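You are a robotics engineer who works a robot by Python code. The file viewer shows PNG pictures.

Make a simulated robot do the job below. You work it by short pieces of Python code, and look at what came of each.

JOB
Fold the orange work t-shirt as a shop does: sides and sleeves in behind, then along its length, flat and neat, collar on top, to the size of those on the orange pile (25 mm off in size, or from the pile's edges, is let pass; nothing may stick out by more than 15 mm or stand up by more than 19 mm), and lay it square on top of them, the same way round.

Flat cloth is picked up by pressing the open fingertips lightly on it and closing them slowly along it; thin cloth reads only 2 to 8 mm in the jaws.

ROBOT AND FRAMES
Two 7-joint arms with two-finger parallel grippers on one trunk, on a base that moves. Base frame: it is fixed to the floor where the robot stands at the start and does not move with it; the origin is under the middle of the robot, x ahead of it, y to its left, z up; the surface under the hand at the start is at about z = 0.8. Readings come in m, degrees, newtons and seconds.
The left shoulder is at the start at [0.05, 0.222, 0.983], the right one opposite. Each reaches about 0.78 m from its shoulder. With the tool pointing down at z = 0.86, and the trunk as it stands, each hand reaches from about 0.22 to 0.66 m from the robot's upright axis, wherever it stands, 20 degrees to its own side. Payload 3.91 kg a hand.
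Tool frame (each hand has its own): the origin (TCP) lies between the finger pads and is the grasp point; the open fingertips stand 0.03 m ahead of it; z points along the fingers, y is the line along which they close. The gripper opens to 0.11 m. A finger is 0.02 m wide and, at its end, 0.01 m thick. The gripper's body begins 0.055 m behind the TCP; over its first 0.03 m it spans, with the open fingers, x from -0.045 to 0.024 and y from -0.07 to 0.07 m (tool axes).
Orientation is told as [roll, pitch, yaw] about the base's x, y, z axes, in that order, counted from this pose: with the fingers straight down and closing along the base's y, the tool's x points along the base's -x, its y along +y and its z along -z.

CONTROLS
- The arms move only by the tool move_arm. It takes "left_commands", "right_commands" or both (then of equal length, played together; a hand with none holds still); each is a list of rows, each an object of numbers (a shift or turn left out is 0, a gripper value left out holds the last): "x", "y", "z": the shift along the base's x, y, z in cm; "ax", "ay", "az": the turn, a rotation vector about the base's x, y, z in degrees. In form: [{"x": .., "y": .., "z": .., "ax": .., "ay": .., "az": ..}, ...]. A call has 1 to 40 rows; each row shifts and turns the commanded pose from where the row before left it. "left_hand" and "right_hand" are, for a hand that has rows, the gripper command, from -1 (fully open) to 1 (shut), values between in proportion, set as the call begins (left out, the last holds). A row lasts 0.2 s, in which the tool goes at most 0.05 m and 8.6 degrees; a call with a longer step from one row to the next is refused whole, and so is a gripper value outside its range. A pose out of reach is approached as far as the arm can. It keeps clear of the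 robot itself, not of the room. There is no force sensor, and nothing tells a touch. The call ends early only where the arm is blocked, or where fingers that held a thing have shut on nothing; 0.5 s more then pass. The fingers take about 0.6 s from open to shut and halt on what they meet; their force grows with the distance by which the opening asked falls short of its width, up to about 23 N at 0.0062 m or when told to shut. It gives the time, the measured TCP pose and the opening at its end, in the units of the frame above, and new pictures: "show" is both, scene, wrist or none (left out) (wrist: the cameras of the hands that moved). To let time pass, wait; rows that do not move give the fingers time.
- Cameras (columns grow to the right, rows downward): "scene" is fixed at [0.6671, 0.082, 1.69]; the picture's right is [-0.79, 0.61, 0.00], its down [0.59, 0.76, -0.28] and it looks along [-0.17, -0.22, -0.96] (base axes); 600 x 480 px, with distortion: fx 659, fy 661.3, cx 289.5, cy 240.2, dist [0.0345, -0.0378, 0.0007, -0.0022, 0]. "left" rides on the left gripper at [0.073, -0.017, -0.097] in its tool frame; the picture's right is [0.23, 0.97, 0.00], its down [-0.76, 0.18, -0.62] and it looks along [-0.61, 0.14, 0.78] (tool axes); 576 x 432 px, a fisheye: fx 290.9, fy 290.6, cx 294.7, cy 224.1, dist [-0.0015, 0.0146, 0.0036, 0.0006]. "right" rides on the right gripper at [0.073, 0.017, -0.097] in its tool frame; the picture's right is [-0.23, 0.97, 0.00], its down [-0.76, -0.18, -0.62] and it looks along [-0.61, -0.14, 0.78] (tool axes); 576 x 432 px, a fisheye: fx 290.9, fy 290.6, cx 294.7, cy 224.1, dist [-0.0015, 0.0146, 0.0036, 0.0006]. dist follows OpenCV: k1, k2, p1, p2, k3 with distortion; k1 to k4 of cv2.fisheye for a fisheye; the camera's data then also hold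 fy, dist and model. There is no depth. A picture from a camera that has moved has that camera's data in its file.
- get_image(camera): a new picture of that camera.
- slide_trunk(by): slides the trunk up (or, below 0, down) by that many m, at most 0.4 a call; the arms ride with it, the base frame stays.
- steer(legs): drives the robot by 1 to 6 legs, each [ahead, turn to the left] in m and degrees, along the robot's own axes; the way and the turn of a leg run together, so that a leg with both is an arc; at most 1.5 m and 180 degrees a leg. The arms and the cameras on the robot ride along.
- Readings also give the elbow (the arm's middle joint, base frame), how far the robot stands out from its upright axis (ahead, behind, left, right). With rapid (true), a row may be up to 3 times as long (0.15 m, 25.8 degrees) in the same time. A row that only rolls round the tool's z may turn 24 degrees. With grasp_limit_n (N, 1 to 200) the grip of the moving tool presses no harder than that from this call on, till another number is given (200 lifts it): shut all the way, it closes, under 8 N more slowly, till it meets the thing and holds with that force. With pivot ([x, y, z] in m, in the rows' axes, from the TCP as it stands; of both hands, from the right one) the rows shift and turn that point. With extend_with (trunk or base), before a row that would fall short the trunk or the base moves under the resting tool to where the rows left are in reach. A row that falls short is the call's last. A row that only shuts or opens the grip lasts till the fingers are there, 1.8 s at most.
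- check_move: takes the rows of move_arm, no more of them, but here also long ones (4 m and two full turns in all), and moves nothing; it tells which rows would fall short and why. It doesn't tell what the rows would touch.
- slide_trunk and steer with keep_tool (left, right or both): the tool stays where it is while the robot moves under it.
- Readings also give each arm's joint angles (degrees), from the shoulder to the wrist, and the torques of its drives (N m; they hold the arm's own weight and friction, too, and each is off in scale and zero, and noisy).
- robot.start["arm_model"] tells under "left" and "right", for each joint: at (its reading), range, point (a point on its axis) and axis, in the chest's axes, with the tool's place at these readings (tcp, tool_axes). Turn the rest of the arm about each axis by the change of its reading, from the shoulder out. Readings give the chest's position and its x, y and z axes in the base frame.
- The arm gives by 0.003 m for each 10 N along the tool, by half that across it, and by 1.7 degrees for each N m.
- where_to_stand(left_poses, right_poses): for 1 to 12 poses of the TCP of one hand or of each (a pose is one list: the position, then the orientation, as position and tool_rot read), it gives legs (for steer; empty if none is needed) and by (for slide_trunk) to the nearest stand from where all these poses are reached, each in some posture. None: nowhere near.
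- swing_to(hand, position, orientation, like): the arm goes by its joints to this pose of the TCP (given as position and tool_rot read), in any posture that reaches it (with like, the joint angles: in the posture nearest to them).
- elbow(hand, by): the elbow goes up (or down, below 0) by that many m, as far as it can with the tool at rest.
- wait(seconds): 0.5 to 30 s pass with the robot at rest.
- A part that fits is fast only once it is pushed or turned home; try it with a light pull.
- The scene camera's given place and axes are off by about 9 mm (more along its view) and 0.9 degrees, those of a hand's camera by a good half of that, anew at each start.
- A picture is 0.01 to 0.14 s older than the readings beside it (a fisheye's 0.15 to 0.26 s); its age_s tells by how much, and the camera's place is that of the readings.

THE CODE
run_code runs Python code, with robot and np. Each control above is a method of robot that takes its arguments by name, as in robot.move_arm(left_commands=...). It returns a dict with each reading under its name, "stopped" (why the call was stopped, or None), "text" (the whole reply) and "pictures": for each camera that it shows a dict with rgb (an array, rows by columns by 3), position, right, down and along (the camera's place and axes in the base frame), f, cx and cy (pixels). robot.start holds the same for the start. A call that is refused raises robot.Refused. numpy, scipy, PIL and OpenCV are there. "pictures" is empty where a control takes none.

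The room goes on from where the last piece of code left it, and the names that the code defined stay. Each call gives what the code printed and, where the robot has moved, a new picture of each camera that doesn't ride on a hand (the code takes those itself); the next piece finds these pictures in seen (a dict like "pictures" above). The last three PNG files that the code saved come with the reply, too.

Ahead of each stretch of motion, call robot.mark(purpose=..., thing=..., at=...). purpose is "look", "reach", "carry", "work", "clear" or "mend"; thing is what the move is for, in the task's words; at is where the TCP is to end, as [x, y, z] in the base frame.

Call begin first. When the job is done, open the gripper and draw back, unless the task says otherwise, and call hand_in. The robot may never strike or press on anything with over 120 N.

Request:
begin()

```text
The code runs in /workdir/runs/start0.
time_s: 0.0
left_position: [0.4629, 0.2242, 1.0799]
left_tool_rot: [0.0, 0.0, 0.1]
left_width: 0.11
left_joint angles: [145.6, 28.3, -128.9, 70.0, -44.4, 101.5, -150.5]
left_joint torques: [7.93, -3.1, 4.56, -5.5, -0.02, 0.26, -0.18]
left_elbow: [0.213, 0.35, 1.198]
right_position: [0.3169, -0.1273, 1.0695]
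right_tool_rot: [0.0, 0.1, 0.0]
right_width: 0.11
right_joint angles: [150.0, 34.7, -107.8, 102.9, -39.2, 98.6, -115.8]
right_joint torques: [7.66, -0.6, 4.54, -4.94, -0.05, -0.02, -0.03]
right_elbow: [0.183, -0.376, 1.201]
trunk travel left (down, up): [-0.225, 0.258]
robot x, y, heading: [-0.0005, -0.0004, -0.0]
stands out: [0.51, 0.29, 0.42, 0.44]
chest position: [-0.0, -0.0, 0.9829]
chest axes: [[1.0, 0.0, 0.0], [0.0, 1.0, 0.0], [0.0, 0.0, 1.0]]
at 0 s; pictures: scene
```

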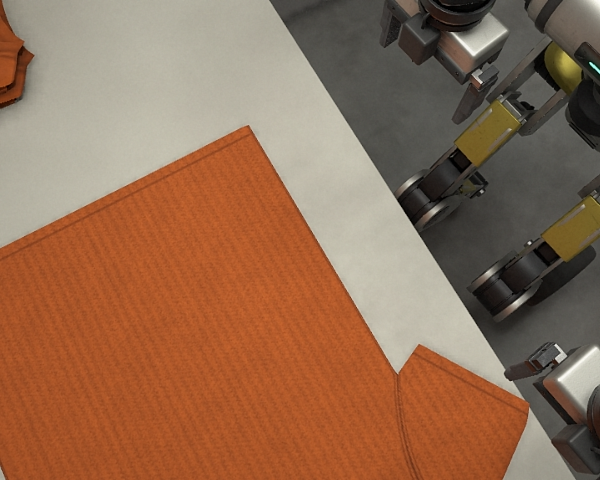

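```python
from PIL import Image
import json
print(robot.start.keys())
for c in ['scene','left','right']:
    r=robot.get_image(camera=c)
    p=r['pictures'][c]
    print({k:v for k,v in p.items() if k!='rgb'})
    Image.fromarray(p['rgb']).resize((p['rgb'].shape[1]*2,p['rgb'].shape[0]*2),Image.LANCZOS).save(f'{c}0.png')
    globals()[c+'0']=p
print(r['text'])
print(robot.start['arm_model'])
```

```text
dict_keys(['stopped', 'text', 'time_s', 'left_position', 'left_tool_rot', 'left_width', 'left_joint angles', 'left_joint torques', 'left_elbow', 'right_position', 'right_tool_rot', 'right_width', 'right_joint angles', 'right_joint torques', 'right_elbow', 'trunk travel left (down, up)', 'robot x, y, heading', 'stands out', 'chest position', 'chest axes', 'pictures', 'arm_model'])
{'position': array([0.6671, 0.082 , 1.69  ]), 'right': array([-0.7886,  0.6149,  0.    ]), 'down': array([ 0.5903,  0.7571, -0.2798]), 'along': array([-0.172 , -0.2206, -0.9601]), 'f': 659.0, 'cx': 289.5, 'cy': 240.2, 'fy': 661.3, 'dist': array([ 0.0345, -0.0378,  0.0007, -0.0022,  0.    ]), 'model': 'radial', 'age_s': 0.087}
{'position': array([0.3893, 0.2072, 1.1775]), 'right': array([-0.2285,  0.9735, -0.0011]), 'down': array([0.7602, 0.1791, 0.6245]), 'along': array([ 0.6082,  0.1418, -0.781 ]), 'f': 290.9, 'cx': 294.7, 'cy': 224.1, 'fy': 290.6, 'dist': array([-0.0015,  0.0146,  0.0036,  0.0006]), 'model': 'fisheye', 'age_s': 0.172}
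{'position': array([ 0.2443, -0.1111,  1.1673]), 'right': array([ 2.267e-01,  9.740e-01, -4.000e-04]), 'down': array([ 0.762 , -0.1772,  0.6228]), 'along': array([ 0.6065, -0.1414, -0.7824]), 'f': 290.9, 'cx': 294.7, 'cy': 224.1, 'fy': 290.6, 'dist': array([-0.0015,  0.0146,  0.0036,  0.0006]), 'model': 'fisheye', 'age_s': 0.226}
taken
{'left': {'at': [145.58, 28.27, -128.9, 70.0, -44.4, 101.53, -150.45], 'range': [[-66.0, 170.0], [-23.0, 147.0], [-147.0, 147.0], [2.0, 144.0], [-164.0, 164.0], [-115.0, 115.0], [-172.0, 172.0]], 'point': [[0.05, 0.1578, 0.0], [0.05, 0.2222, 0.0], [0.0944, 0.2645, 0.0649], [0.2127, 0.3495, 0.2152], [0.2956, 0.3187, 0.2477], [0.4627, 0.2243, 0.287], [0.4627, 0.2242, 0.232]], 'axis': [[0.0, -1.0, 0.0], [-0.825, 0.0, 0.5652], [-0.4978, -0.4737, -0.7265], [0.4739, 0.5531, -0.6852], [-0.8528, 0.482, -0.2007], [0.492, 0.8706, 0.0002], [-0.0008, 0.0002, 1.0]], 'slides': [False, False, False, False, False, False, False], 'tcp': [0.4628, 0.2242, 0.097], 'tool_axes': [[-1.0, -0.0013, -0.0008], [-0.0013, 1.0, -0.0002], [0.0008, -0.0002, -1.0]]}, 'right': {'at': [150.05, 34.72, -107.83, 102.93, -39.22, 98.63, -115.83], 'range': [[-66.0, 170.0], [-23.0, 147.0], [-147.0, 147.0], [2.0, 144.0], [-164.0, 164.0], [-115.0, 115.0], [-172.0, 172.0]], 'point': [[0.05, -0.1578, 0.0], [0.05, -0.2222, 0.0], [0.0866, -0.2731, 0.0636], [0.1828, -0.3761, 0.2183], [0.2329, -0.3017, 0.2474], [0.3172, -0.1273, 0.2767], [0.3172, -0.1273, 0.2217]], 'axis': [[0.0, -1.0, 0.0], [0.8665, 0.0, -0.4992], [0.4104, -0.5695, 0.7122], [-0.7378, 0.2517, 0.6264], [0.4306, 0.8901, 0.1496], [-0.9003, 0.4353, 0.0015], [-0.0016, 0.0002, -1.0]], 'slides': [False, False, False, False, False, False, False], 'tcp': [0.3169, -0.1273, 0.0867], 'tool_axes': [[-1.0, -0.0005, 0.0016], [-0.0005, 1.0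, 0.0002], [-0.0016, 0.0002, -1.0]]}}
at 0 s; pictures: scene0.png, left0.png, right0.png
```

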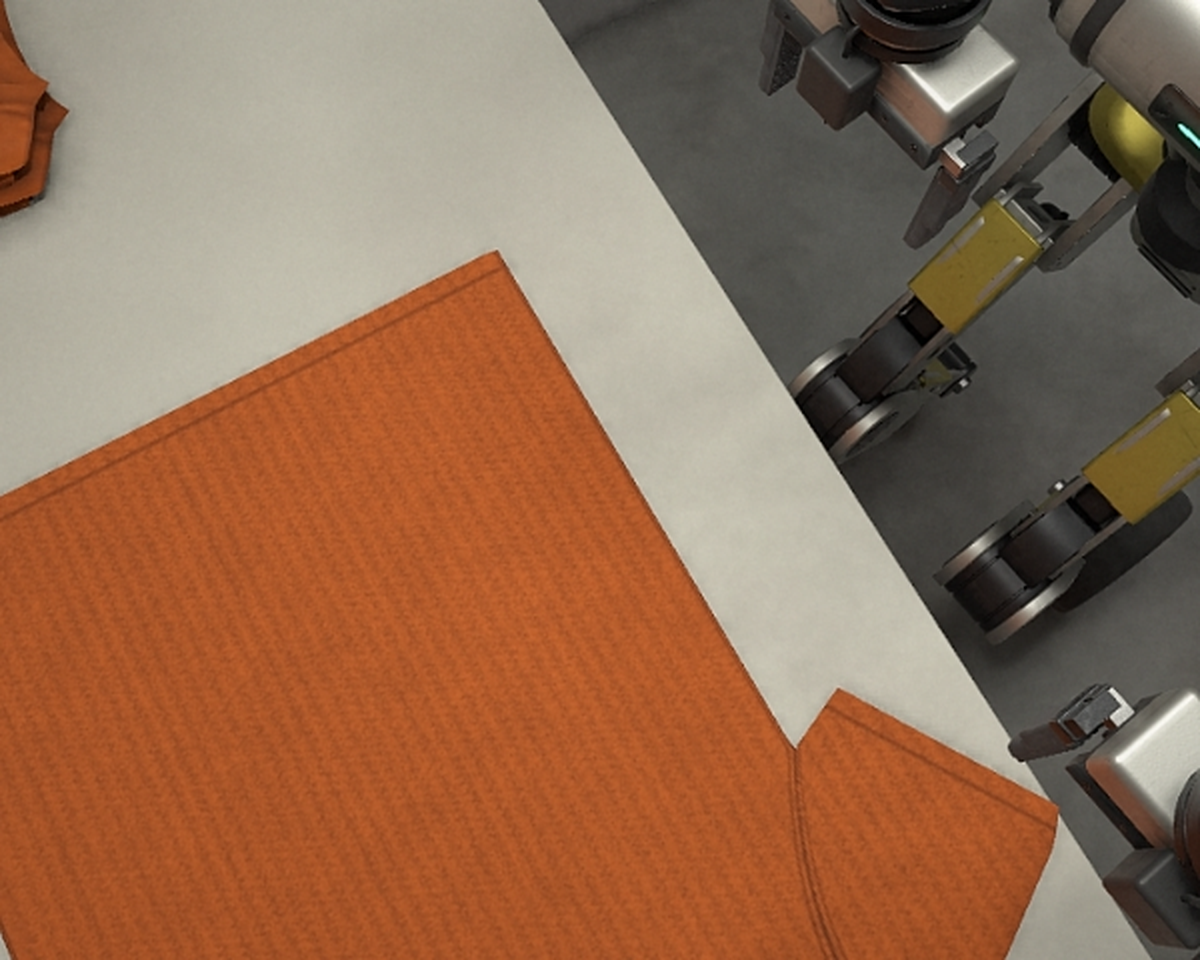

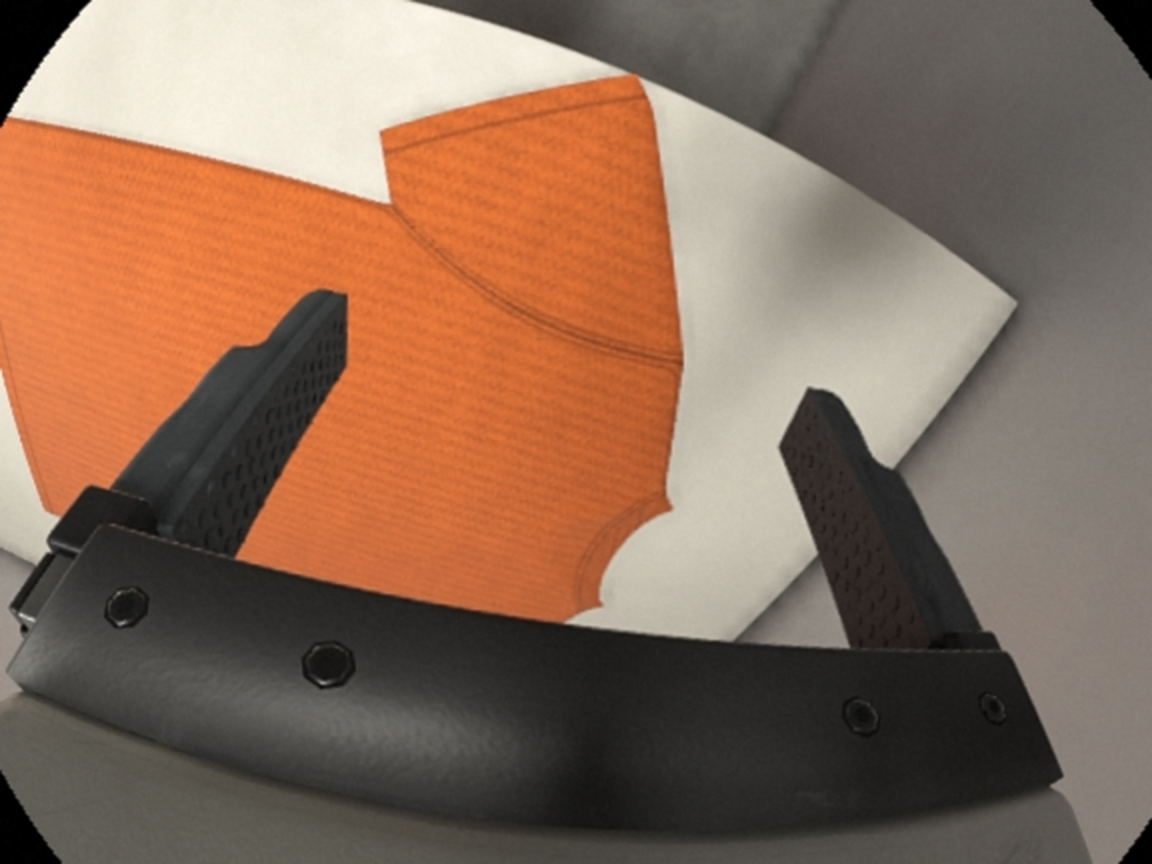

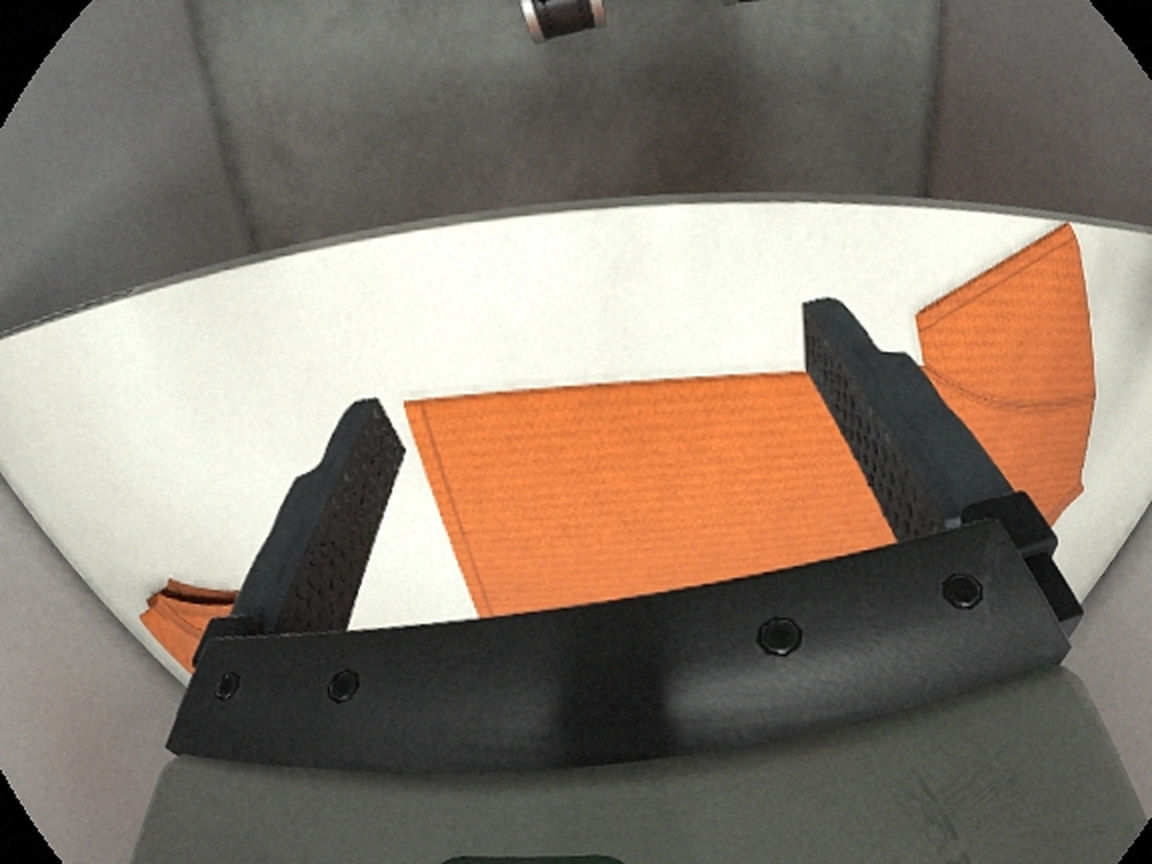

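```python
import cv2
from PIL import ImageDraw
def proj(p,P):
    P=np.asarray(P,float); d=P-p['position']
    x=d@p['right']; y=d@p['down']; z=d@p['along']
    k=p['dist']
    if p['model']=='fisheye':
        r=np.hypot(x,y); th=np.arctan2(r,z)
        td=th*(1+k[0]*th**2+k[1]*th**4+k[2]*th**6+k[3]*th**8)
        s=td/np.maximum(r,1e-9); u=x*s; v=y*s
        bad=th>1.35
    else:
        a=x/z;b=y/z;r2=a*a+b*b
        s=1+k[0]*r2+k[1]*r2**2+k[4]*r2**3
        u=a*s+2*k[2]*a*b+k[3]*(r2+2*a*a); v=b*s+k[2]*(r2+2*b*b)+2*k[3]*a*b
        bad=(z<=0)|(r2>1)
    U=u*p['f']+p['cx'];V=v*p['fy']+p['cy']
    return np.stack([np.where(bad,-1e4,U),np.where(bad,-1e4,V)],-1)
def ray(p,uv):
    K=np.array([[p['f'],0,p['cx']],[0,p['fy'],p['cy']],[0,0,1]])
    uv=np.array(uv,float).reshape(-1,1,2)
    if p['model']=='fisheye':
        a=(uv[:,0,0]-p['cx'])/p['f'];b=(uv[:,0,1]-p['cy'])/p['fy'];td=np.hypot(a,b);th=td.copy();k=p['dist']
        for _ in range(20): th=td/(1+k[0]*th**2+k[1]*th**4+k[2]*th**6+k[3]*th**8)
        n=np.stack([a/td*np.sin(th),b/td*np.sin(th),np.cos(th)],-1)
    else:
        n=cv2.undistortPoints(uv,K,np.array(p['dist']))[:,0]; n=np.c_[n,np.ones(len(n))]
    d=n[:,:1]*p['right']+n[:,1:2]*p['down']+n[:,2:]*p['along']
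    return d/np.linalg.norm(d,axis=1,keepdims=True)
def back(p,uv,z=0.8):
    d=ray(p,uv); t=(z-p['position'][2])/d[:,2]
    return p['position']+d*t[:,None]
def ortho(p,xr=(0.3,1.3),yr=(-0.8,0.7),z=0.8,res=0.00125,grid=0.1,name=None):
    # up = +x, left = +y
    xs=np.arange(xr[1],xr[0],-res); ys=np.arange(yr[1],yr[0],-res)
    X,Y=np.meshgrid(xs,ys,indexing='ij')
    uv=proj(p,np.stack([X,Y,np.full_like(X,z)],-1)).astype(np.float32)
    im=cv2.remap(p['rgb'],uv[...,0],uv[...,1],cv2.INTER_CUBIC)
    I=Image.fromarray(im)
    if grid:
        D=ImageDraw.Draw(I,'RGBA')
        for x in np.arange(np.ceil(xr[0]/grid)*grid,xr[1],grid):
            r=(xr[1]-x)/res; D.line([(0,r),(I.width,r)],fill=(0,120,255,90)); D.text((2,r),f'{x:.2f}',fill=(0,255,255,255))
        for y in np.arange(np.ceil(yr[0]/grid)*grid,yr[1],grid):
            c=(yr[1]-y)/res; D.line([(c,0),(c,I.height)],fill=(0,120,255,90)); D.text((c+2,2),f'{y:.2f}',fill=(0,255,255,255))
    if name: I.save(name)
    return I
ortho(scene0,name='os.png');ortho(left0,name='ol.png');ortho(right0,name='or.png')
print(back(scene0,[(249,125.5),(398,374),(419,344.5),(529,404),(33,55),(24,41)]))
print(back(left0,np.array([(390,205),(381,130),(636,75),(683,362),(671,509),(603,605),(50,512),(1017,302)])/2))
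print(back(right0,np.array([(405,402),(924,365),(917,315),(1069,223),(1095,399),(1083,490),(170,579),(140,617)])/2))
```

```text
[[ 0.44652682 -0.29824744  0.8       ]
 [ 0.50730049  0.11127545  0.8       ]
 [ 0.45977665  0.0991608   0.8       ]
 [ 0.39706175  0.2453928   0.8       ]
 [ 0.63495522 -0.5924298   0.8       ]
 [ 0.63289435 -0.621351    0.8       ]]
[[ 0.50998523  0.09737393  0.8       ]
 [ 0.45887131  0.08555254  0.8       ]
 [ 0.39491167  0.23705122  0.8       ]
 [ 0.58606986  0.32535845  0.8       ]
 [ 0.73566684  0.36486331  0.8       ]
 [ 0.89382821  0.34041941  0.8       ]
 [ 0.95666343 -0.40504528  0.8       ]
 [ 0.44994881  0.58632184  0.8       ]]
[[ 0.45101441 -0.30804053  0.8       ]
 [ 0.50640054  0.10613251  0.8       ]
 [ 0.45901666  0.09530068  0.8       ]
 [ 0.39421583  0.23977116  0.8       ]
 [ 0.5819018   0.32663355  0.8       ]
 [ 0.71814471  0.36354449  0.8       ]
 [ 0.61640982 -0.75091491  0.8       ]
 [ 0.69160898 -0.90616068  0.8       ]]
at 0 s; pictures: os.png, ol.png, or.png
```

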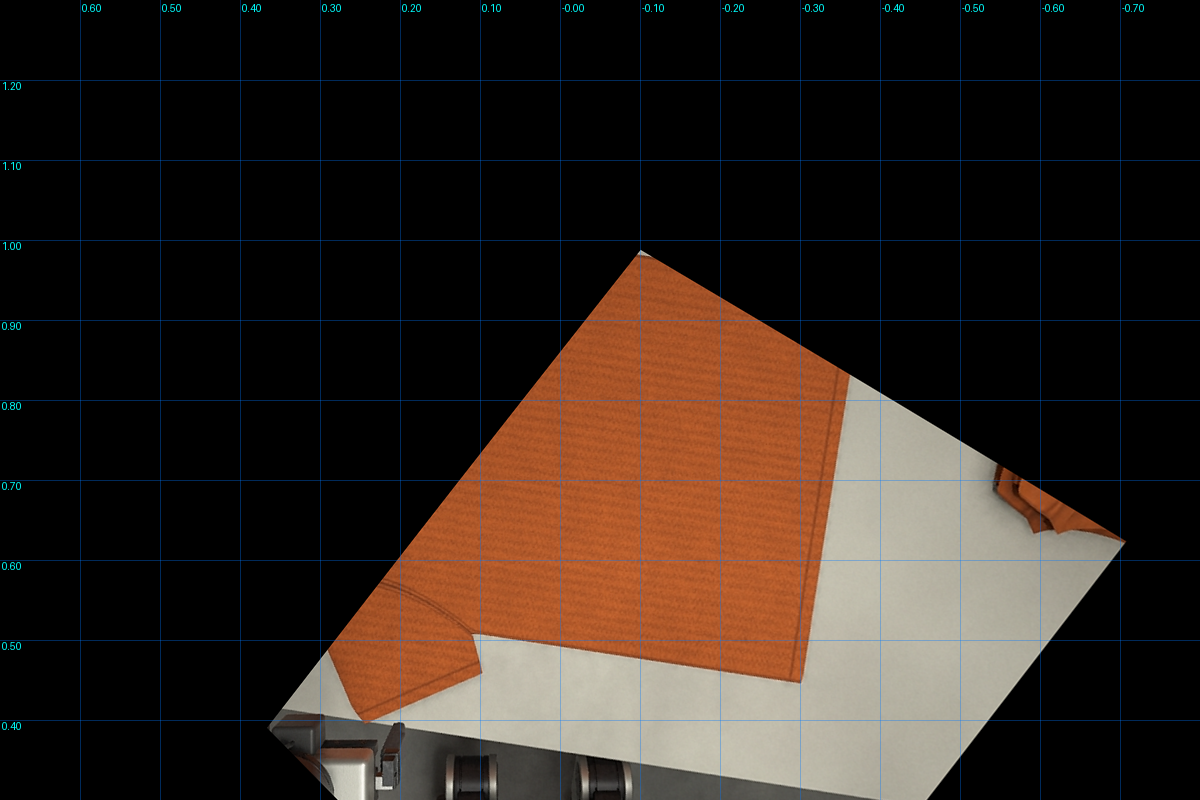

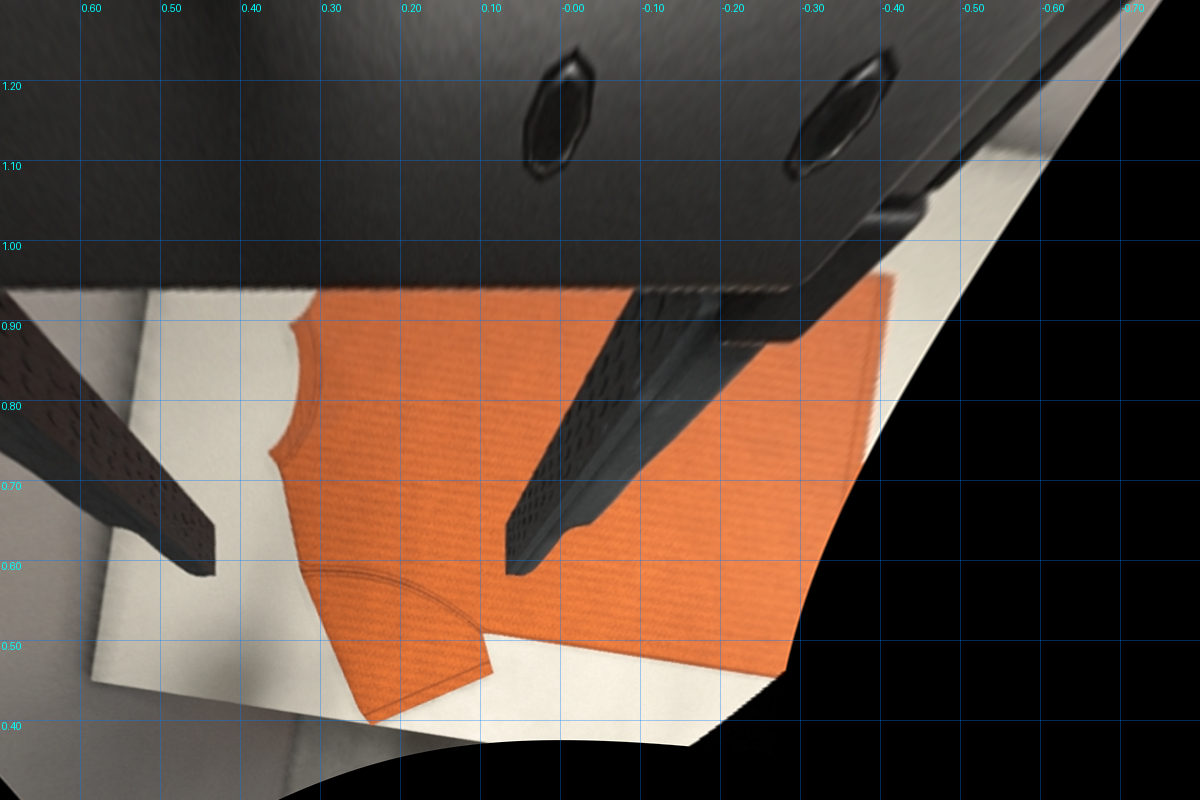

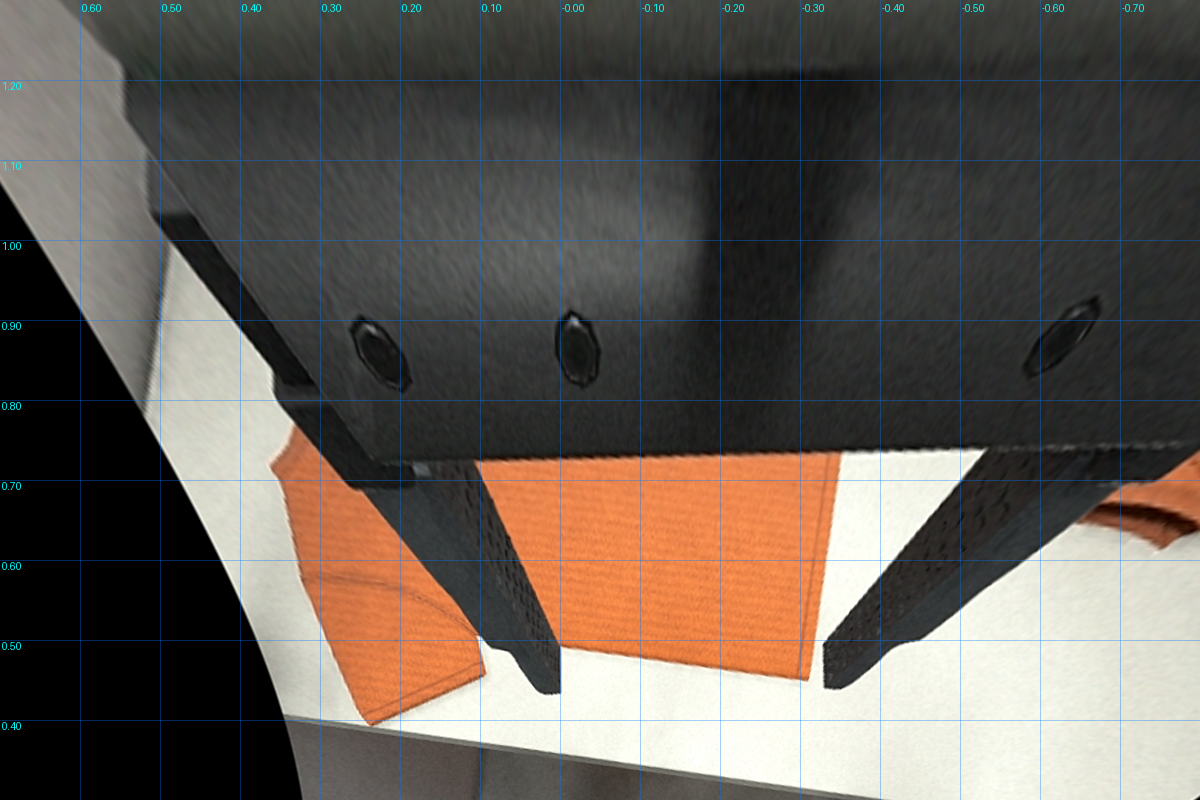

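```python
def crop(p,box,s,name):
    im=Image.fromarray(p['rgb']).crop(box); im=im.resize((im.width*s,im.height*s),Image.BICUBIC); im.save(name); return im
crop(left0,(260,220,380,320),8,'a.png');crop(right0,(50,270,150,350),9,'b.png');crop(scene0,(0,0,80,120),8,'c.png')
print(back(scene0,[(425,200),(500,290)],z=0.08))
print(back(right0,[(281,8)],z=0.08))
print(back(left0,np.array([(1017,302),(737,638),(410,0),(0,548),(48,566)])/2))
print(back(right0,np.array([(0,465),(185,684),(0,335),(1151,510),(1070,620)])/2))
```

```text
[[ 0.03540559 -0.15733409  0.08      ]
 [ 0.04472362  0.13519703  0.08      ]]
[[ 0.16085971 -0.13982199  0.08      ]]
[[ 0.44994881  0.58632184  0.8       ]
 [ 0.93062717  0.51851875  0.8       ]
 [ 0.37220965  0.09212351  0.8       ]
 [ 1.10831117 -0.61526641  0.8       ]
 [ 1.10684992 -0.49349625  0.8       ]]
[[ 0.38543848 -0.91645012  0.8       ]
 [ 0.88507674 -0.99127773  0.8       ]
 [ 0.25152486 -0.72469907  0.8       ]
 [ 0.80393531  0.53504204  0.8       ]
 [ 1.04393262  0.48961669  0.8       ]]
at 0 s; pictures: a.png, b.png, c.png
```

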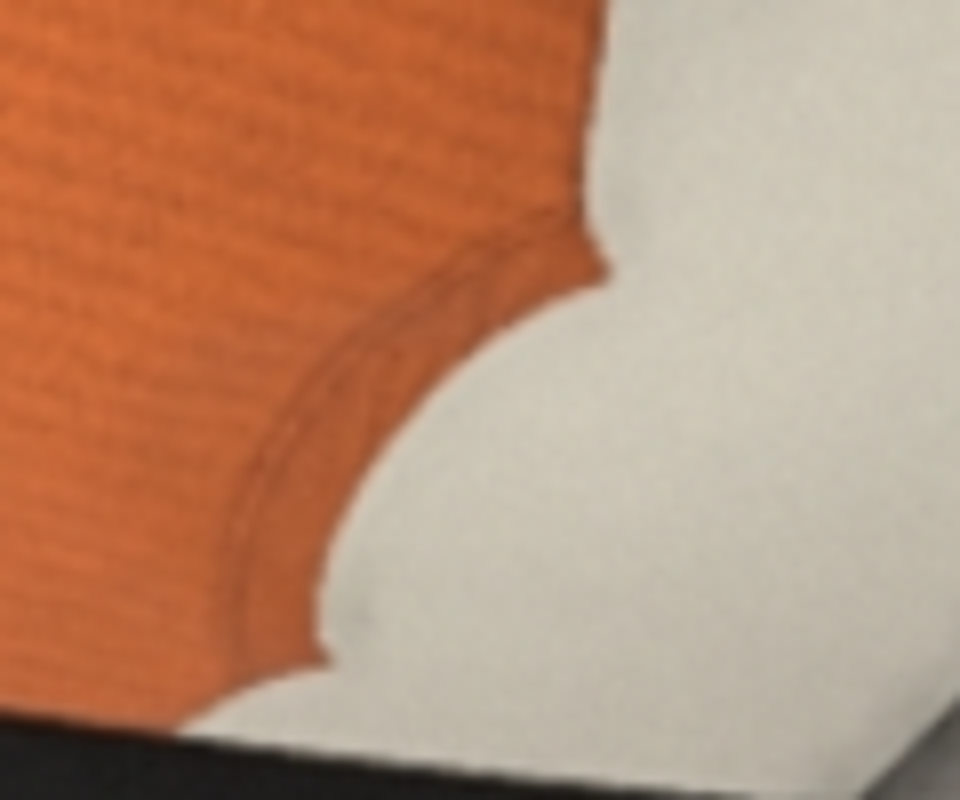

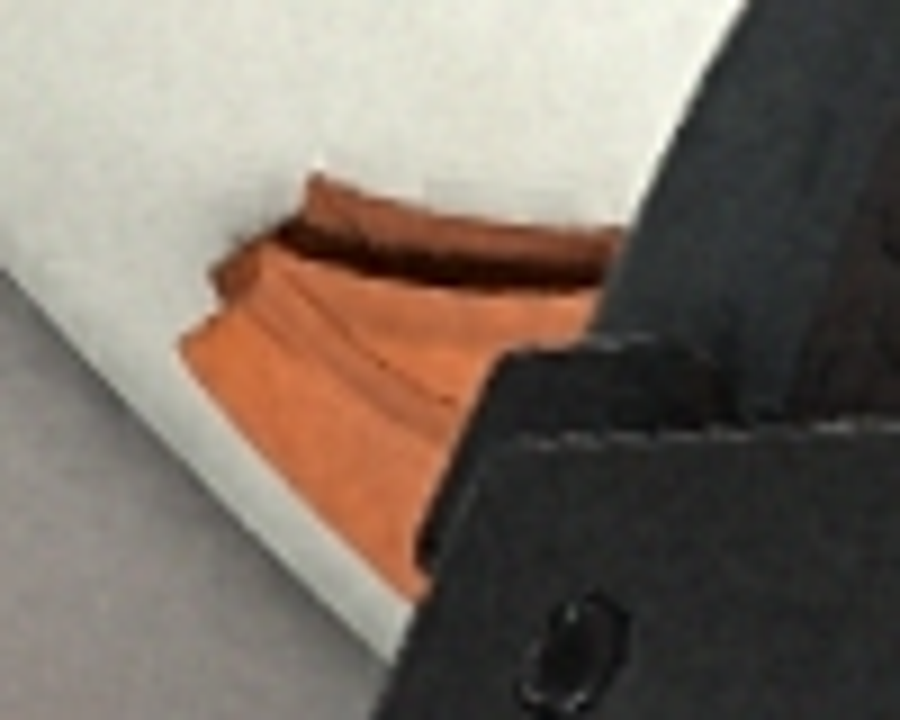

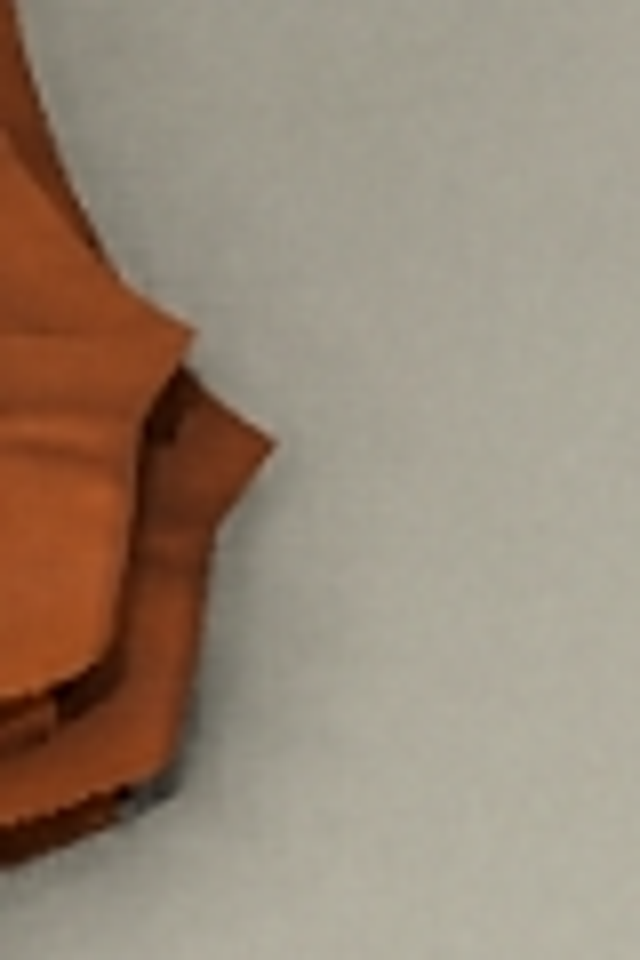

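```python
def tri(obs):
    A=np.zeros((3,3));b=np.zeros(3)
    for p,uv in obs:
        d=ray(p,[uv])[0]; M=np.eye(3)-np.outer(d,d); A+=M; b+=M@p['position']
    X=np.linalg.solve(A,b)
    return X,[np.round(proj(p,X)-np.array(uv),1) for p,uv in obs]
print(tri([(scene0,(420,200)),(right0,(281,8))]))
for a,b,c in [((398,374),(195,102.5),(462,182.5)),((419,344.5),(190.5,65),(458.5,157.5)),((529,404),(318,37.5),(534.5,111.5))]:
    print(tri([(scene0,a),(left0,b),(right0,c)]))
crop(scene0,(370,0,600,350),4,'a.png')
for z in (0.8,0.9,1.0): print(z,back(scene0,[(599,0),(599,100),(599,180),(599,240),(599,320)],z).round(3))
```

```text
(array([ 0.18367875, -0.12126304,  0.42764609]), [array([-4.5, -2.3]), array([ 3.6, -2.4])])
(array([0.50681875, 0.10498647, 0.80466367]), [array([-2.3, -4.3]), array([ 4.5, -0.6]), array([0.6, 1.8])])
(array([0.45837744, 0.09328368, 0.8052268 ]), [array([-1.4, -4.6]), array([4.4, 0.9]), array([0.4, 1.3])])
(array([0.39552756, 0.24150919, 0.79812366]), [array([-1.7, -3.1]), array([3.3, 1.3]), array([-0.1,  0.3])])
0.8 [[-0.115 -0.132  0.8  ]
 [ 0.009 -0.01   0.8  ]
 [ 0.101  0.081  0.8  ]
 [ 0.165  0.144  0.8  ]
 [ 0.246  0.224  0.8  ]]
0.9 [[-0.027 -0.108  0.9  ]
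 [ 0.083  0.001  0.9  ]
 [ 0.164  0.081  0.9  ]
 [ 0.221  0.137  0.9  ]
 [ 0.293  0.208  0.9  ]]
1.0 [[ 0.061 -0.084  1.   ]
 [ 0.157  0.011  1.   ]
 [ 0.228  0.081  1.   ]
 [ 0.278  0.13   1.   ]
 [ 0.34   0.192  1.   ]]
at 0 s; pictures: a.png
```

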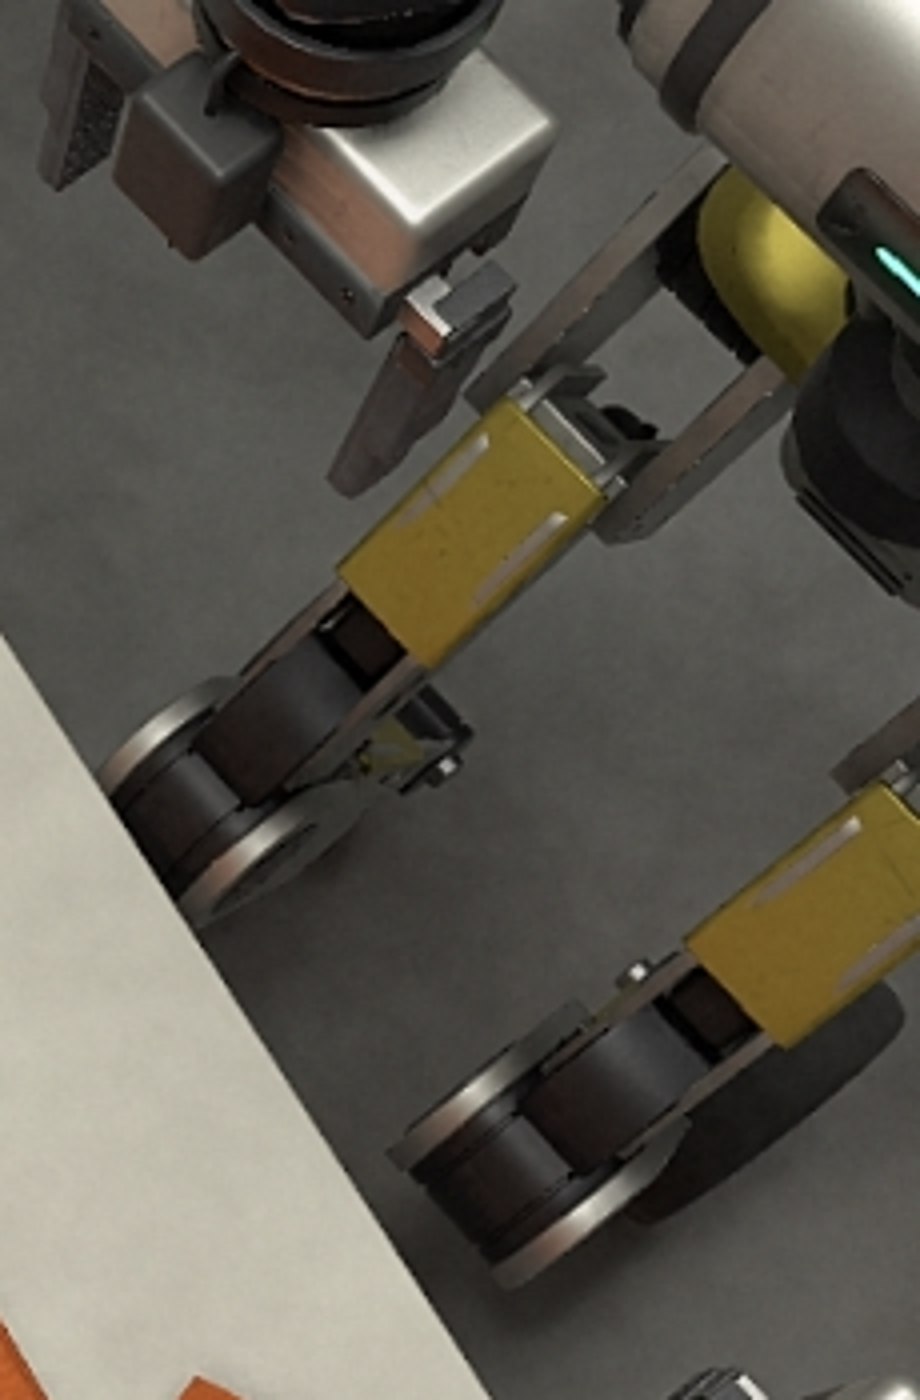

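```python
from scipy.spatial.transform import Rotation as Rot, Slerp
TH=np.radians(-8.6)
EU=np.array([np.cos(TH),np.sin(TH),0]);EV=np.array([-np.sin(TH),np.cos(TH),0]);EZ=np.array([0,0,1.])
def W(u,v,z): return u*EU+v*EV+z*EZ
def T(P): P=np.asarray(P); return np.stack([P@EU,P@EV,P[...,2]],-1)
def ori(yaw=0,tilt=0,roll=0,table=True):
    # yaw about z (rel. table), tilt = fingers lean toward the yawed +x, roll about yawed x
    return Rot.from_euler('z',yaw+(np.degrees(TH) if table else 0),degrees=True)*Rot.from_euler('y',-tilt,degrees=True)*Rot.from_euler('x',roll,degrees=True)
def rpy(R): return R.as_euler('xyz',degrees=True)
state={'r':robot.start}
cmd={}
def sync(r,hands=('left','right')):
    state['r']=r
    for h in hands: cmd[h]=(np.array(r[h+'_position'],float),Rot.from_euler('xyz',r[h+'_tool_rot'],degrees=True))
sync(robot.start)
def nsteps(a,b,step,ang): return max(1,int(np.ceil(max(np.linalg.norm(b[0]-a[0])/step,np.degrees((b[1]*a[1].inv()).magnitude())/ang)-1e-6)))
def interp(a,b,n):
    rv=(b[1]*a[1].inv()).as_rotvec()
    return [(a[0]+(b[0]-a[0])*k/n,Rot.from_rotvec(rv*k/n)*a[1]) for k in range(1,n+1)]
def torows(a,poses):
    rows=[]
    for b in poses:
        d=(b[0]-a[0])*100; rv=np.degrees((b[1]*a[1].inv()).as_rotvec())
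        rows.append(dict(x=float(d[0]),y=float(d[1]),z=float(d[2]),ax=float(rv[0]),ay=float(rv[1]),az=float(rv[2]))); a=b
    return rows
def plan(left=None,right=None,step=0.04,ang=7.5):
    wp={h:w for h,w in (('left',left),('right',right)) if w is not None}
    n=len(next(iter(wp.values()))); out={h:[] for h in wp}; cur={h:cmd[h] for h in wp}
    steps=step if hasattr(step,'__len__') else [step]*n
    for i in range(n):
        k=max(nsteps(cur[h],wp[h][i],steps[i],ang) for h in wp)
        for h in wp: out[h]+=interp(cur[h],wp[h][i],k); cur[h]=wp[h][i]
    return out
def chk(pl):
    r=robot.check_move(**{h+'_commands':torows(cmd[h],p) for h,p in pl.items()}); print(len(next(iter(pl.values()))),'rows:',r['text']); return r
def brief(r):
    print('t',r.get('time_s'),'stopped',r['stopped'],'base',r['robot x, y, heading'],'chest z',r['chest position'][2])
    for h in ('left','right'):
        print(' ',h,'uvz',T(np.array(r[h+'_position'])).round(4),'rot',r[h+'_tool_rot'],'w',r[h+'_width'],'q',r[h+'_joint angles'],'tq',r[h+'_joint torques'])
def go(pl,quiet=False,**kw):
    r=robot.move_arm(**{h+'_commands':torows(cmd[h],p) for h,p in pl.items()},**kw)
    state['r']=r
    for h,p in pl.items():
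        cmd[h]=p[-1]
        e=np.linalg.norm(np.array(r[h+'_position'])-p[-1][0])
        if e>0.006 or r['stopped']: print('!!',h,'off by',round(e,4),r['text'][:400])
    if r['stopped']: sync(r,list(pl))
    if not quiet: brief(r)
    return r
def pic(c,name=None,s=2):
    p=robot.get_image(camera=c)['pictures'][c]
    if name: Image.fromarray(p['rgb']).resize((p['rgb'].shape[1]*s,p['rgb'].shape[0]*s),Image.LANCZOS).save(name)
    return p
def orthoT(p,ur=(0.3,1.25),vr=(-0.9,0.7),z=0.8,res=0.00125,grid=0.1,name=None):
    q=dict(p)
    for k in ('position','right','down','along'): q[k]=T(p[k])
    return ortho(q,ur,vr,z,res,grid,name)
def backT(p,uv,z=0.8): return T(back(p,uv,z))
for P,yaw,tilt in [((0.48,-0.50,1.22),-30,25),((0.50,-0.52,1.25),-30,30),((0.47,-0.48,1.28),-30,25)]:
    chk(plan(right=[(np.array(P),ori(yaw,tilt,table=False))]))
```

```text
11 rows: right hand would fall short: row 11 (row 11: joint 7 at its end (1 is at the shoulder); short by 0.016 m and 1.0 degrees; the last pose is in reach with the trunk moved by 0.1 m; with extend_with the robot looks for a place from which the rows are in reach)
12 rows: right hand would fall short: row 11, 12 (row 11: joint 7 at its end (1 is at the shoulder); short by 0.018 m and 1.0 degrees; the last pose is in reach with the trunk moved by 0.15 m; with extend_with the robot looks for a place from which the rows are in reach)
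11 rows: right hand would fall short: row 10, 11 (row 10: joint 6, 7 at its end (1 is at the shoulder); short by 0.02 m and 2.0 degrees; the last pose is in reach with the trunk moved by 0.15 m; with extend_with the robot looks for a place from which the rows are in reach)
at 0 s; pictures: scene
```

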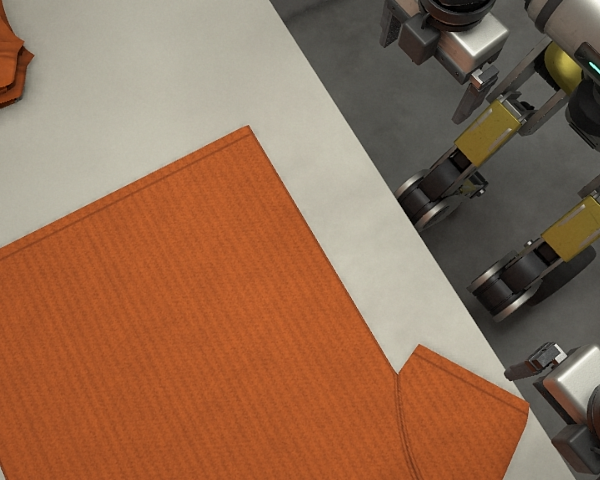

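```python
from scipy.optimize import least_squares
AM=robot.start['arm_model']
R0=np.diag([-1.,1,-1])
def rodr(a,t):
    K=np.array([[0,-a[2],a[1]],[a[2],0,-a[0]],[-a[1],a[0],0]]); return np.eye(3)+np.sin(t)*K+(1-np.cos(t))*K@K
AX={h:np.array(AM[h]['axis'])/np.linalg.norm(AM[h]['axis'],axis=1,keepdims=True) for h in AM}
def fk(h,q):
    m=AM[h]; R=np.eye(3); t=np.zeros(3); pts=[]
    for i in range(7):
        p=np.array(m['point'][i]); pts.append(R@p+t)
        Ri=rodr(AX[h][i],np.radians(q[i]-m['at'][i])); t=t+R@(p-Ri@p); R=R@Ri
    return R@np.array(m['tcp'])+t, R@np.array(m['tool_axes']).T, np.array(pts)
def ik(h,P,R,base=None,cz=None,q0=None,w=0.0005):
    # base = (x,y,heading deg)
    if base is None: base=state['r']['robot x, y, heading']
    if cz is None: cz=state['r']['chest position'][2]
    B=Rot.from_euler('z',base[2],degrees=True).as_matrix()
    Pc=B.T@(np.asarray(P)-np.array([base[0],base[1],cz])); Rc=B.T@R.as_matrix()@R0
    rg=np.array(AM[h]['range']); lo=rg[:,0]+1;hi=rg[:,1]-1
    if q0 is None: q0=state['r'][h+'_joint angles']
    q0=np.clip(np.array(q0,float),lo+.1,hi-.1)
    def f(q):
        p,Rm,_=fk(h,q); return np.r_[(p-Pc)*100,Rot.from_matrix(Rm@Rc.T).as_rotvec()*30,w*(q-q0)]
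    s=least_squares(f,q0,bounds=(lo,hi),max_nfev=80)
    e=f(s.x); return s.x.round(0),round(float(np.linalg.norm(e[:3])*10),1),round(float(np.degrees(np.linalg.norm(e[3:6])/30)),1)
print(fk('left',AM['left']['at'])[:2])
for h in AM:
    p=np.array(AM[h]['point']); print(np.linalg.norm(p[3]-p[1]),np.linalg.norm(p[5]-p[3]), np.linalg.norm(fk(h,[90,0,0,2,0,0,0])[2][5]-p[1]), np.linalg.norm(fk(h,[90,0,0,144,0,0,0])[2][5]-p[1]))
    for q in ([0,0,0,0,0,0,0],[0,0,0,90,0,0,0],[90,0,0,0,0,0,0]): 
        a=fk(h,q); print(q,a[0].round(3),a[1].round(2).tolist())
for P,yaw,tilt in [((0.48,-0.50,1.22),-10,25),((0.48,-0.50,1.22),-20,25),((0.52,-0.55,1.2),-20,25),((0.5,-0.55,1.25),-15,30)]:
    print(ik('right',P,ori(yaw,tilt,table=False)))
    chk(plan(right=[(np.array(P),ori(yaw,tilt,table=False))]))
```

```text
(array([0.4628, 0.2242, 0.097 ]), array([[-1.0e+00, -1.3e-03,  8.0e-04],
       [-1.3e-03,  1.0e+00, -2.0e-04],
       [-8.0e-04, -2.0e-04, -1.0e+00]]))
0.2983079281547844 0.2886698460179033 0.586222143188018 0.2192721585470069
[0, 0, 0, 0, 0, 0, 0] [ 0.05   0.222 -0.776] [[-1.0, 0.0, 0.0], [0.0, 1.0, 0.0], [-0.0, 0.0, -1.0]]
[0, 0, 0, 90, 0, 0, 0] [ 0.548  0.222 -0.318] [[0.0, 0.0, 1.0], [0.0, 1.0, -0.0], [-1.0, 0.0, 0.0]]
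[90, 0, 0, 0, 0, 0, 0] [0.826 0.222 0.   ] [[0.0, -0.0, 1.0], [0.0, 1.0, 0.0], [-1.0, 0.0, 0.0]]
0.29828835042622764 0.28874791774140984 0.5862856989206763 0.21929429018018484
[0, 0, 0, 0, 0, 0, 0] [ 0.05  -0.222 -0.776] [[-1.0, -0.0, -0.0], [-0.0, 1.0, -0.0], [0.0, -0.0, -1.0]]
[0, 0, 0, 90, 0, 0, 0] [ 0.548 -0.222 -0.318] [[-0.0, 0.0, 1.0], [-0.0, 1.0, -0.0], [-1.0, -0.0, -0.0]]
[90, 0, 0, 0, 0, 0, 0] [ 0.826 -0.222 -0.   ] [[-0.0, 0.0, 1.0], [-0.0, 1.0, -0.0], [-1.0, -0.0, -0.0]]
(array([ 144.,   47., -100.,   46.,  -90.,  109., -171.]), 36.4, 5.2)
11 rows: right hand would fall short: row 10, 11 (row 10: joint 6, 7 at its end (1 is at the shoulder); short by 0.03 m and 2.0 degrees; the last pose is in reach with the trunk moved by 0.1 m; with extend_with the robot looks for a place from which the rows are in reach)
(array([ 144.,   41., -106.,   35.,  -90.,  108., -171.]), 19.9, 2.6)
11 rows: right hand would fall short: row 11 (row 11: joint 7 at its end (1 is at the shoulder); short by 0.038 m and 3.0 degrees; the last pose is in reach with the trunk moved by 0.1 m; with extend_with the robot looks for a place from which the rows are in reach)
(array([ 141.,   44., -108.,   35.,  -90.,  100., -171.]), 44.9, 6.3)
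13 rows: right hand would fall short: row 11, 12, 13 (row 11: joint 7 at its end (1 is at the shoulder); short by 0.02 m and 1.0 degrees; the last pose is in reach with the trunk moved by 0.2 m; with extend_with the robot looks for a place from which the rows are in reach)
(array([ 147.,   46., -108.,   40.,  -90.,  100., -171.]), 56.3, 8.3)
13 rows: right hand would fall short: row 10, 11, 12, 13 (row 10: joint 6, 7 at its end (1 is at the shoulder); short by 0.006 m and 0.0 degrees; the last pose is in reach with the trunk moved by 0.2 m; with extend_with the robot looks for a place from which the rows are in reach)
at 0 s; pictures: scene
```

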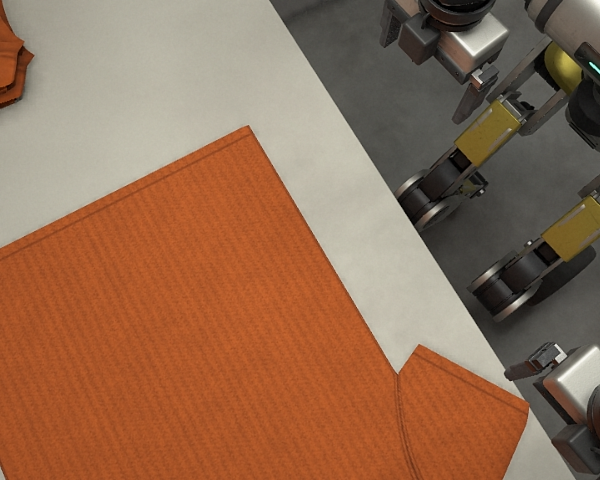

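```python
def O(head=0,tilt=0,spin=180,side=0):
    # head rel. to the table's forward; tilt: fingers lean toward head; spin about the fingers
    return Rot.from_euler('z',head+np.degrees(TH),degrees=True)*Rot.from_euler('y',-tilt,degrees=True)*Rot.from_euler('x',side,degrees=True)*Rot.from_euler('z',spin,degrees=True)
qR=[130,40,-100,60,-60,70,40]; qL=[130,30,-110,60,-50,70,30]
for P,hd,tl in [((0.62,-0.50,1.15),-15,55),((0.68,-0.50,1.15),-10,55),((0.66,-0.5,1.2),-15,58),((0.70,-0.48,1.12),-10,60)]:
    q=ik('right',W(*P),O(hd,tl),q0=qR); print(q, fk('right',q[0])[2][3].round(2))
def tipTCP(u,v,ztip,R):
    zt=R.as_matrix()@R0[:,2]; return W(u,v,ztip)-0.03*zt
for cz in (0.983,1.08):
  for tl in (30,45):
    R=O(0,tl)
    a=ik('left',tipTCP(0.385,0.27,0.805,R),R,cz=cz,q0=qL); b=ik('right',tipTCP(0.505,-0.2,0.805,R),R,cz=cz,q0=qR)
    print(cz,tl,a,fk('left',a[0])[2][3].round(2),b,fk('right',b[0])[2][3].round(2))
```

```text
(array([ 142.,   60., -115.,   56.,  -96.,   68.,   15.]), 0.0, 0.0) [ 0.16 -0.47  0.12]
(array([ 129.,   42., -113.,   19.,  -77.,   64.,   -9.]), 0.0, 0.0) [ 0.24 -0.41  0.14]
(array([ 135.,   42., -116.,   22.,  -82.,   65.,   -2.]), 0.0, 0.0) [ 0.22 -0.41  0.16]
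(array([ 129.,   51., -114.,   40.,  -85.,   52.,    5.]), 0.0, 0.0) [ 0.21 -0.44  0.12]
0.983 30 (array([ 121.,   63., -122.,  135., -111.,   64.,   68.]), 0.0, 0.0) [0.18 0.48 0.07] (array([ 117.,   64., -118.,  123., -111.,   69.,   72.]), 0.0, 0.0) [ 0.18 -0.48  0.06]
0.983 45 (array([ 131.,   63., -142.,  143., -139.,   56.,   88.]), 4.1, 0.3) [0.17 0.48 0.08] (array([ 108.,   69., -115.,  133., -137.,   70.,   85.]), 0.0, 0.0) [ 0.17 -0.49  0.03]
1.08 30 (array([ 100.,   61., -122.,  132., -133.,   59.,   76.]), 0.0, 0.0) [0.21 0.47 0.02] (array([ 100.,   62., -120.,  121., -129.,   61.,   81.]), 0.0, 0.0) [ 0.2  -0.48  0.02]
1.08 45 (array([  85.,   67., -116.,  138., -163.,   60.,   87.]), 0.0, 0.0) [ 0.18  0.49 -0.02] (array([  89.,   65., -117.,  128., -157.,   65.,   95.]), 0.0, 0.0) [ 0.19 -0.48 -0.01]
at 0 s; pictures: none, as the robot has not moved
```

```python
P=W(0.66,-0.50,1.17);R=O(-12,56)
q=ik('right',P,R,q0=qR); print(q)
robot.mark(purpose='look',thing='the orange pile',at=P.tolist())
r=robot.swing_to(hand='right',position=P.tolist(),orientation=rpy(R).tolist(),like=q[0].tolist())
brief(r); sync(r)
robot.wait(seconds=0.5) if False else None
right1=pic('right','a.png')
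orthoT(right1,(0.4,1.3),(-1.0,0.1),z=0.8,res=0.001,name='b.png')
```

```text
(array([ 135.,   48., -115.,   31.,  -83.,   64.,   -0.]), 0.0, 0.0)
Traceback (most recent call last):
  File "code8", line 5, in <module>
    r=robot.swing_to(hand='right',position=P.tolist(),orientation=rpy(R).tolist(),like=q[0].tolist())
Refused: it found no way there; nothing moved
at 0 s; pictures: scene
```

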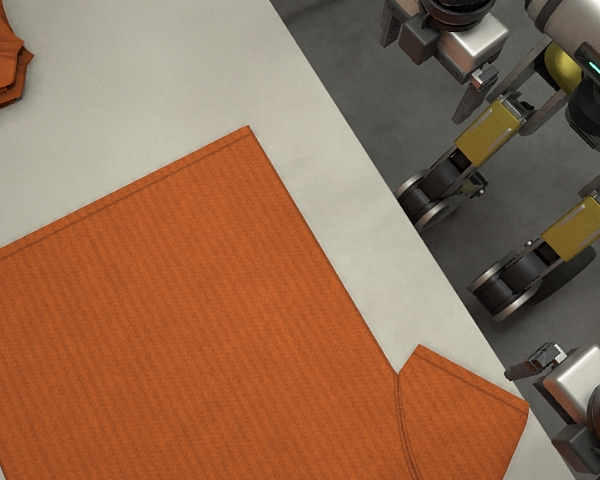

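```python
def ppath(P0,P1,a0,a1,n):
    a0=np.array(a0,float);a1=np.array(a1,float)
    return [(P0+(P1-P0)*k/n,O(*(a0+(a1-a0)*k/n))) for k in range(1,n+1)]
def maxstep(h,ps):
    rows=torows(cmd[h],ps); return max(np.linalg.norm([r['x'],r['y'],r['z']]) for r in rows),max(np.linalg.norm([r['ax'],r['ay'],r['az']]) for r in rows)
P=W(0.65,-0.50,1.15)
ps=ppath(cmd['right'][0],P,(8.6,0,0),(-12,56,-180),26)
print(maxstep('right',ps))
r=chk({'right':ps})
```

```text
(np.float64(2.053448689370072), np.float64(8.037391593460596))
26 rows: every row is in reach
at 0 s; pictures: scene
```

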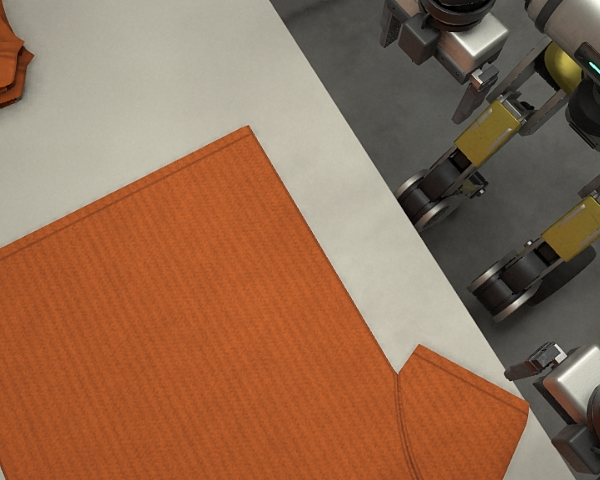

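```python
PL=W(0.53,0.28,1.08)
pl=ppath(cmd['left'][0],PL,(8.6,0,0),(0,62,180),26)
print(maxstep('left',pl))
r=chk({'right':ps,'left':pl})
if 'fall short' not in r['text']:
    robot.mark(purpose='look',thing='the orange pile',at=P.tolist())
    r=go({'right':ps,'left':pl})
    right1=pic('right','a.png'); left1=pic('left','c.png')
    orthoT(right1,(0.4,1.3),(-1.0,0.1),z=0.8,res=0.001,name='b.png')
```

```text
(np.float64(0.4091934248461017), np.float64(7.175220659200523))
26 rows: every row is in reach
t 5.7 stopped None base [-0.0005, -0.0004, -0.0] chest z 0.9828
  left uvz [0.5308 0.2805 1.0799] rot [0.3, 62.0, 171.6] w 0.11 q [142.2, 45.6, -122.3, 102.6, -103.5, 47.3, 58.0] tq [7.34, -5.19, 6.5, -5.51, -0.48, -0.26, -0.16]
  right uvz [ 0.6512 -0.5009  1.1499] rot [0.1, 55.9, 159.7] w 0.11 q [137.0, 54.3, -114.7, 43.4, -87.9, 63.3, 5.2] tq [10.43, -5.66, 5.11, -1.12, -0.23, -0.83, -0.08]
at 6 s; pictures: scene, a.png, c.png, b.png
```

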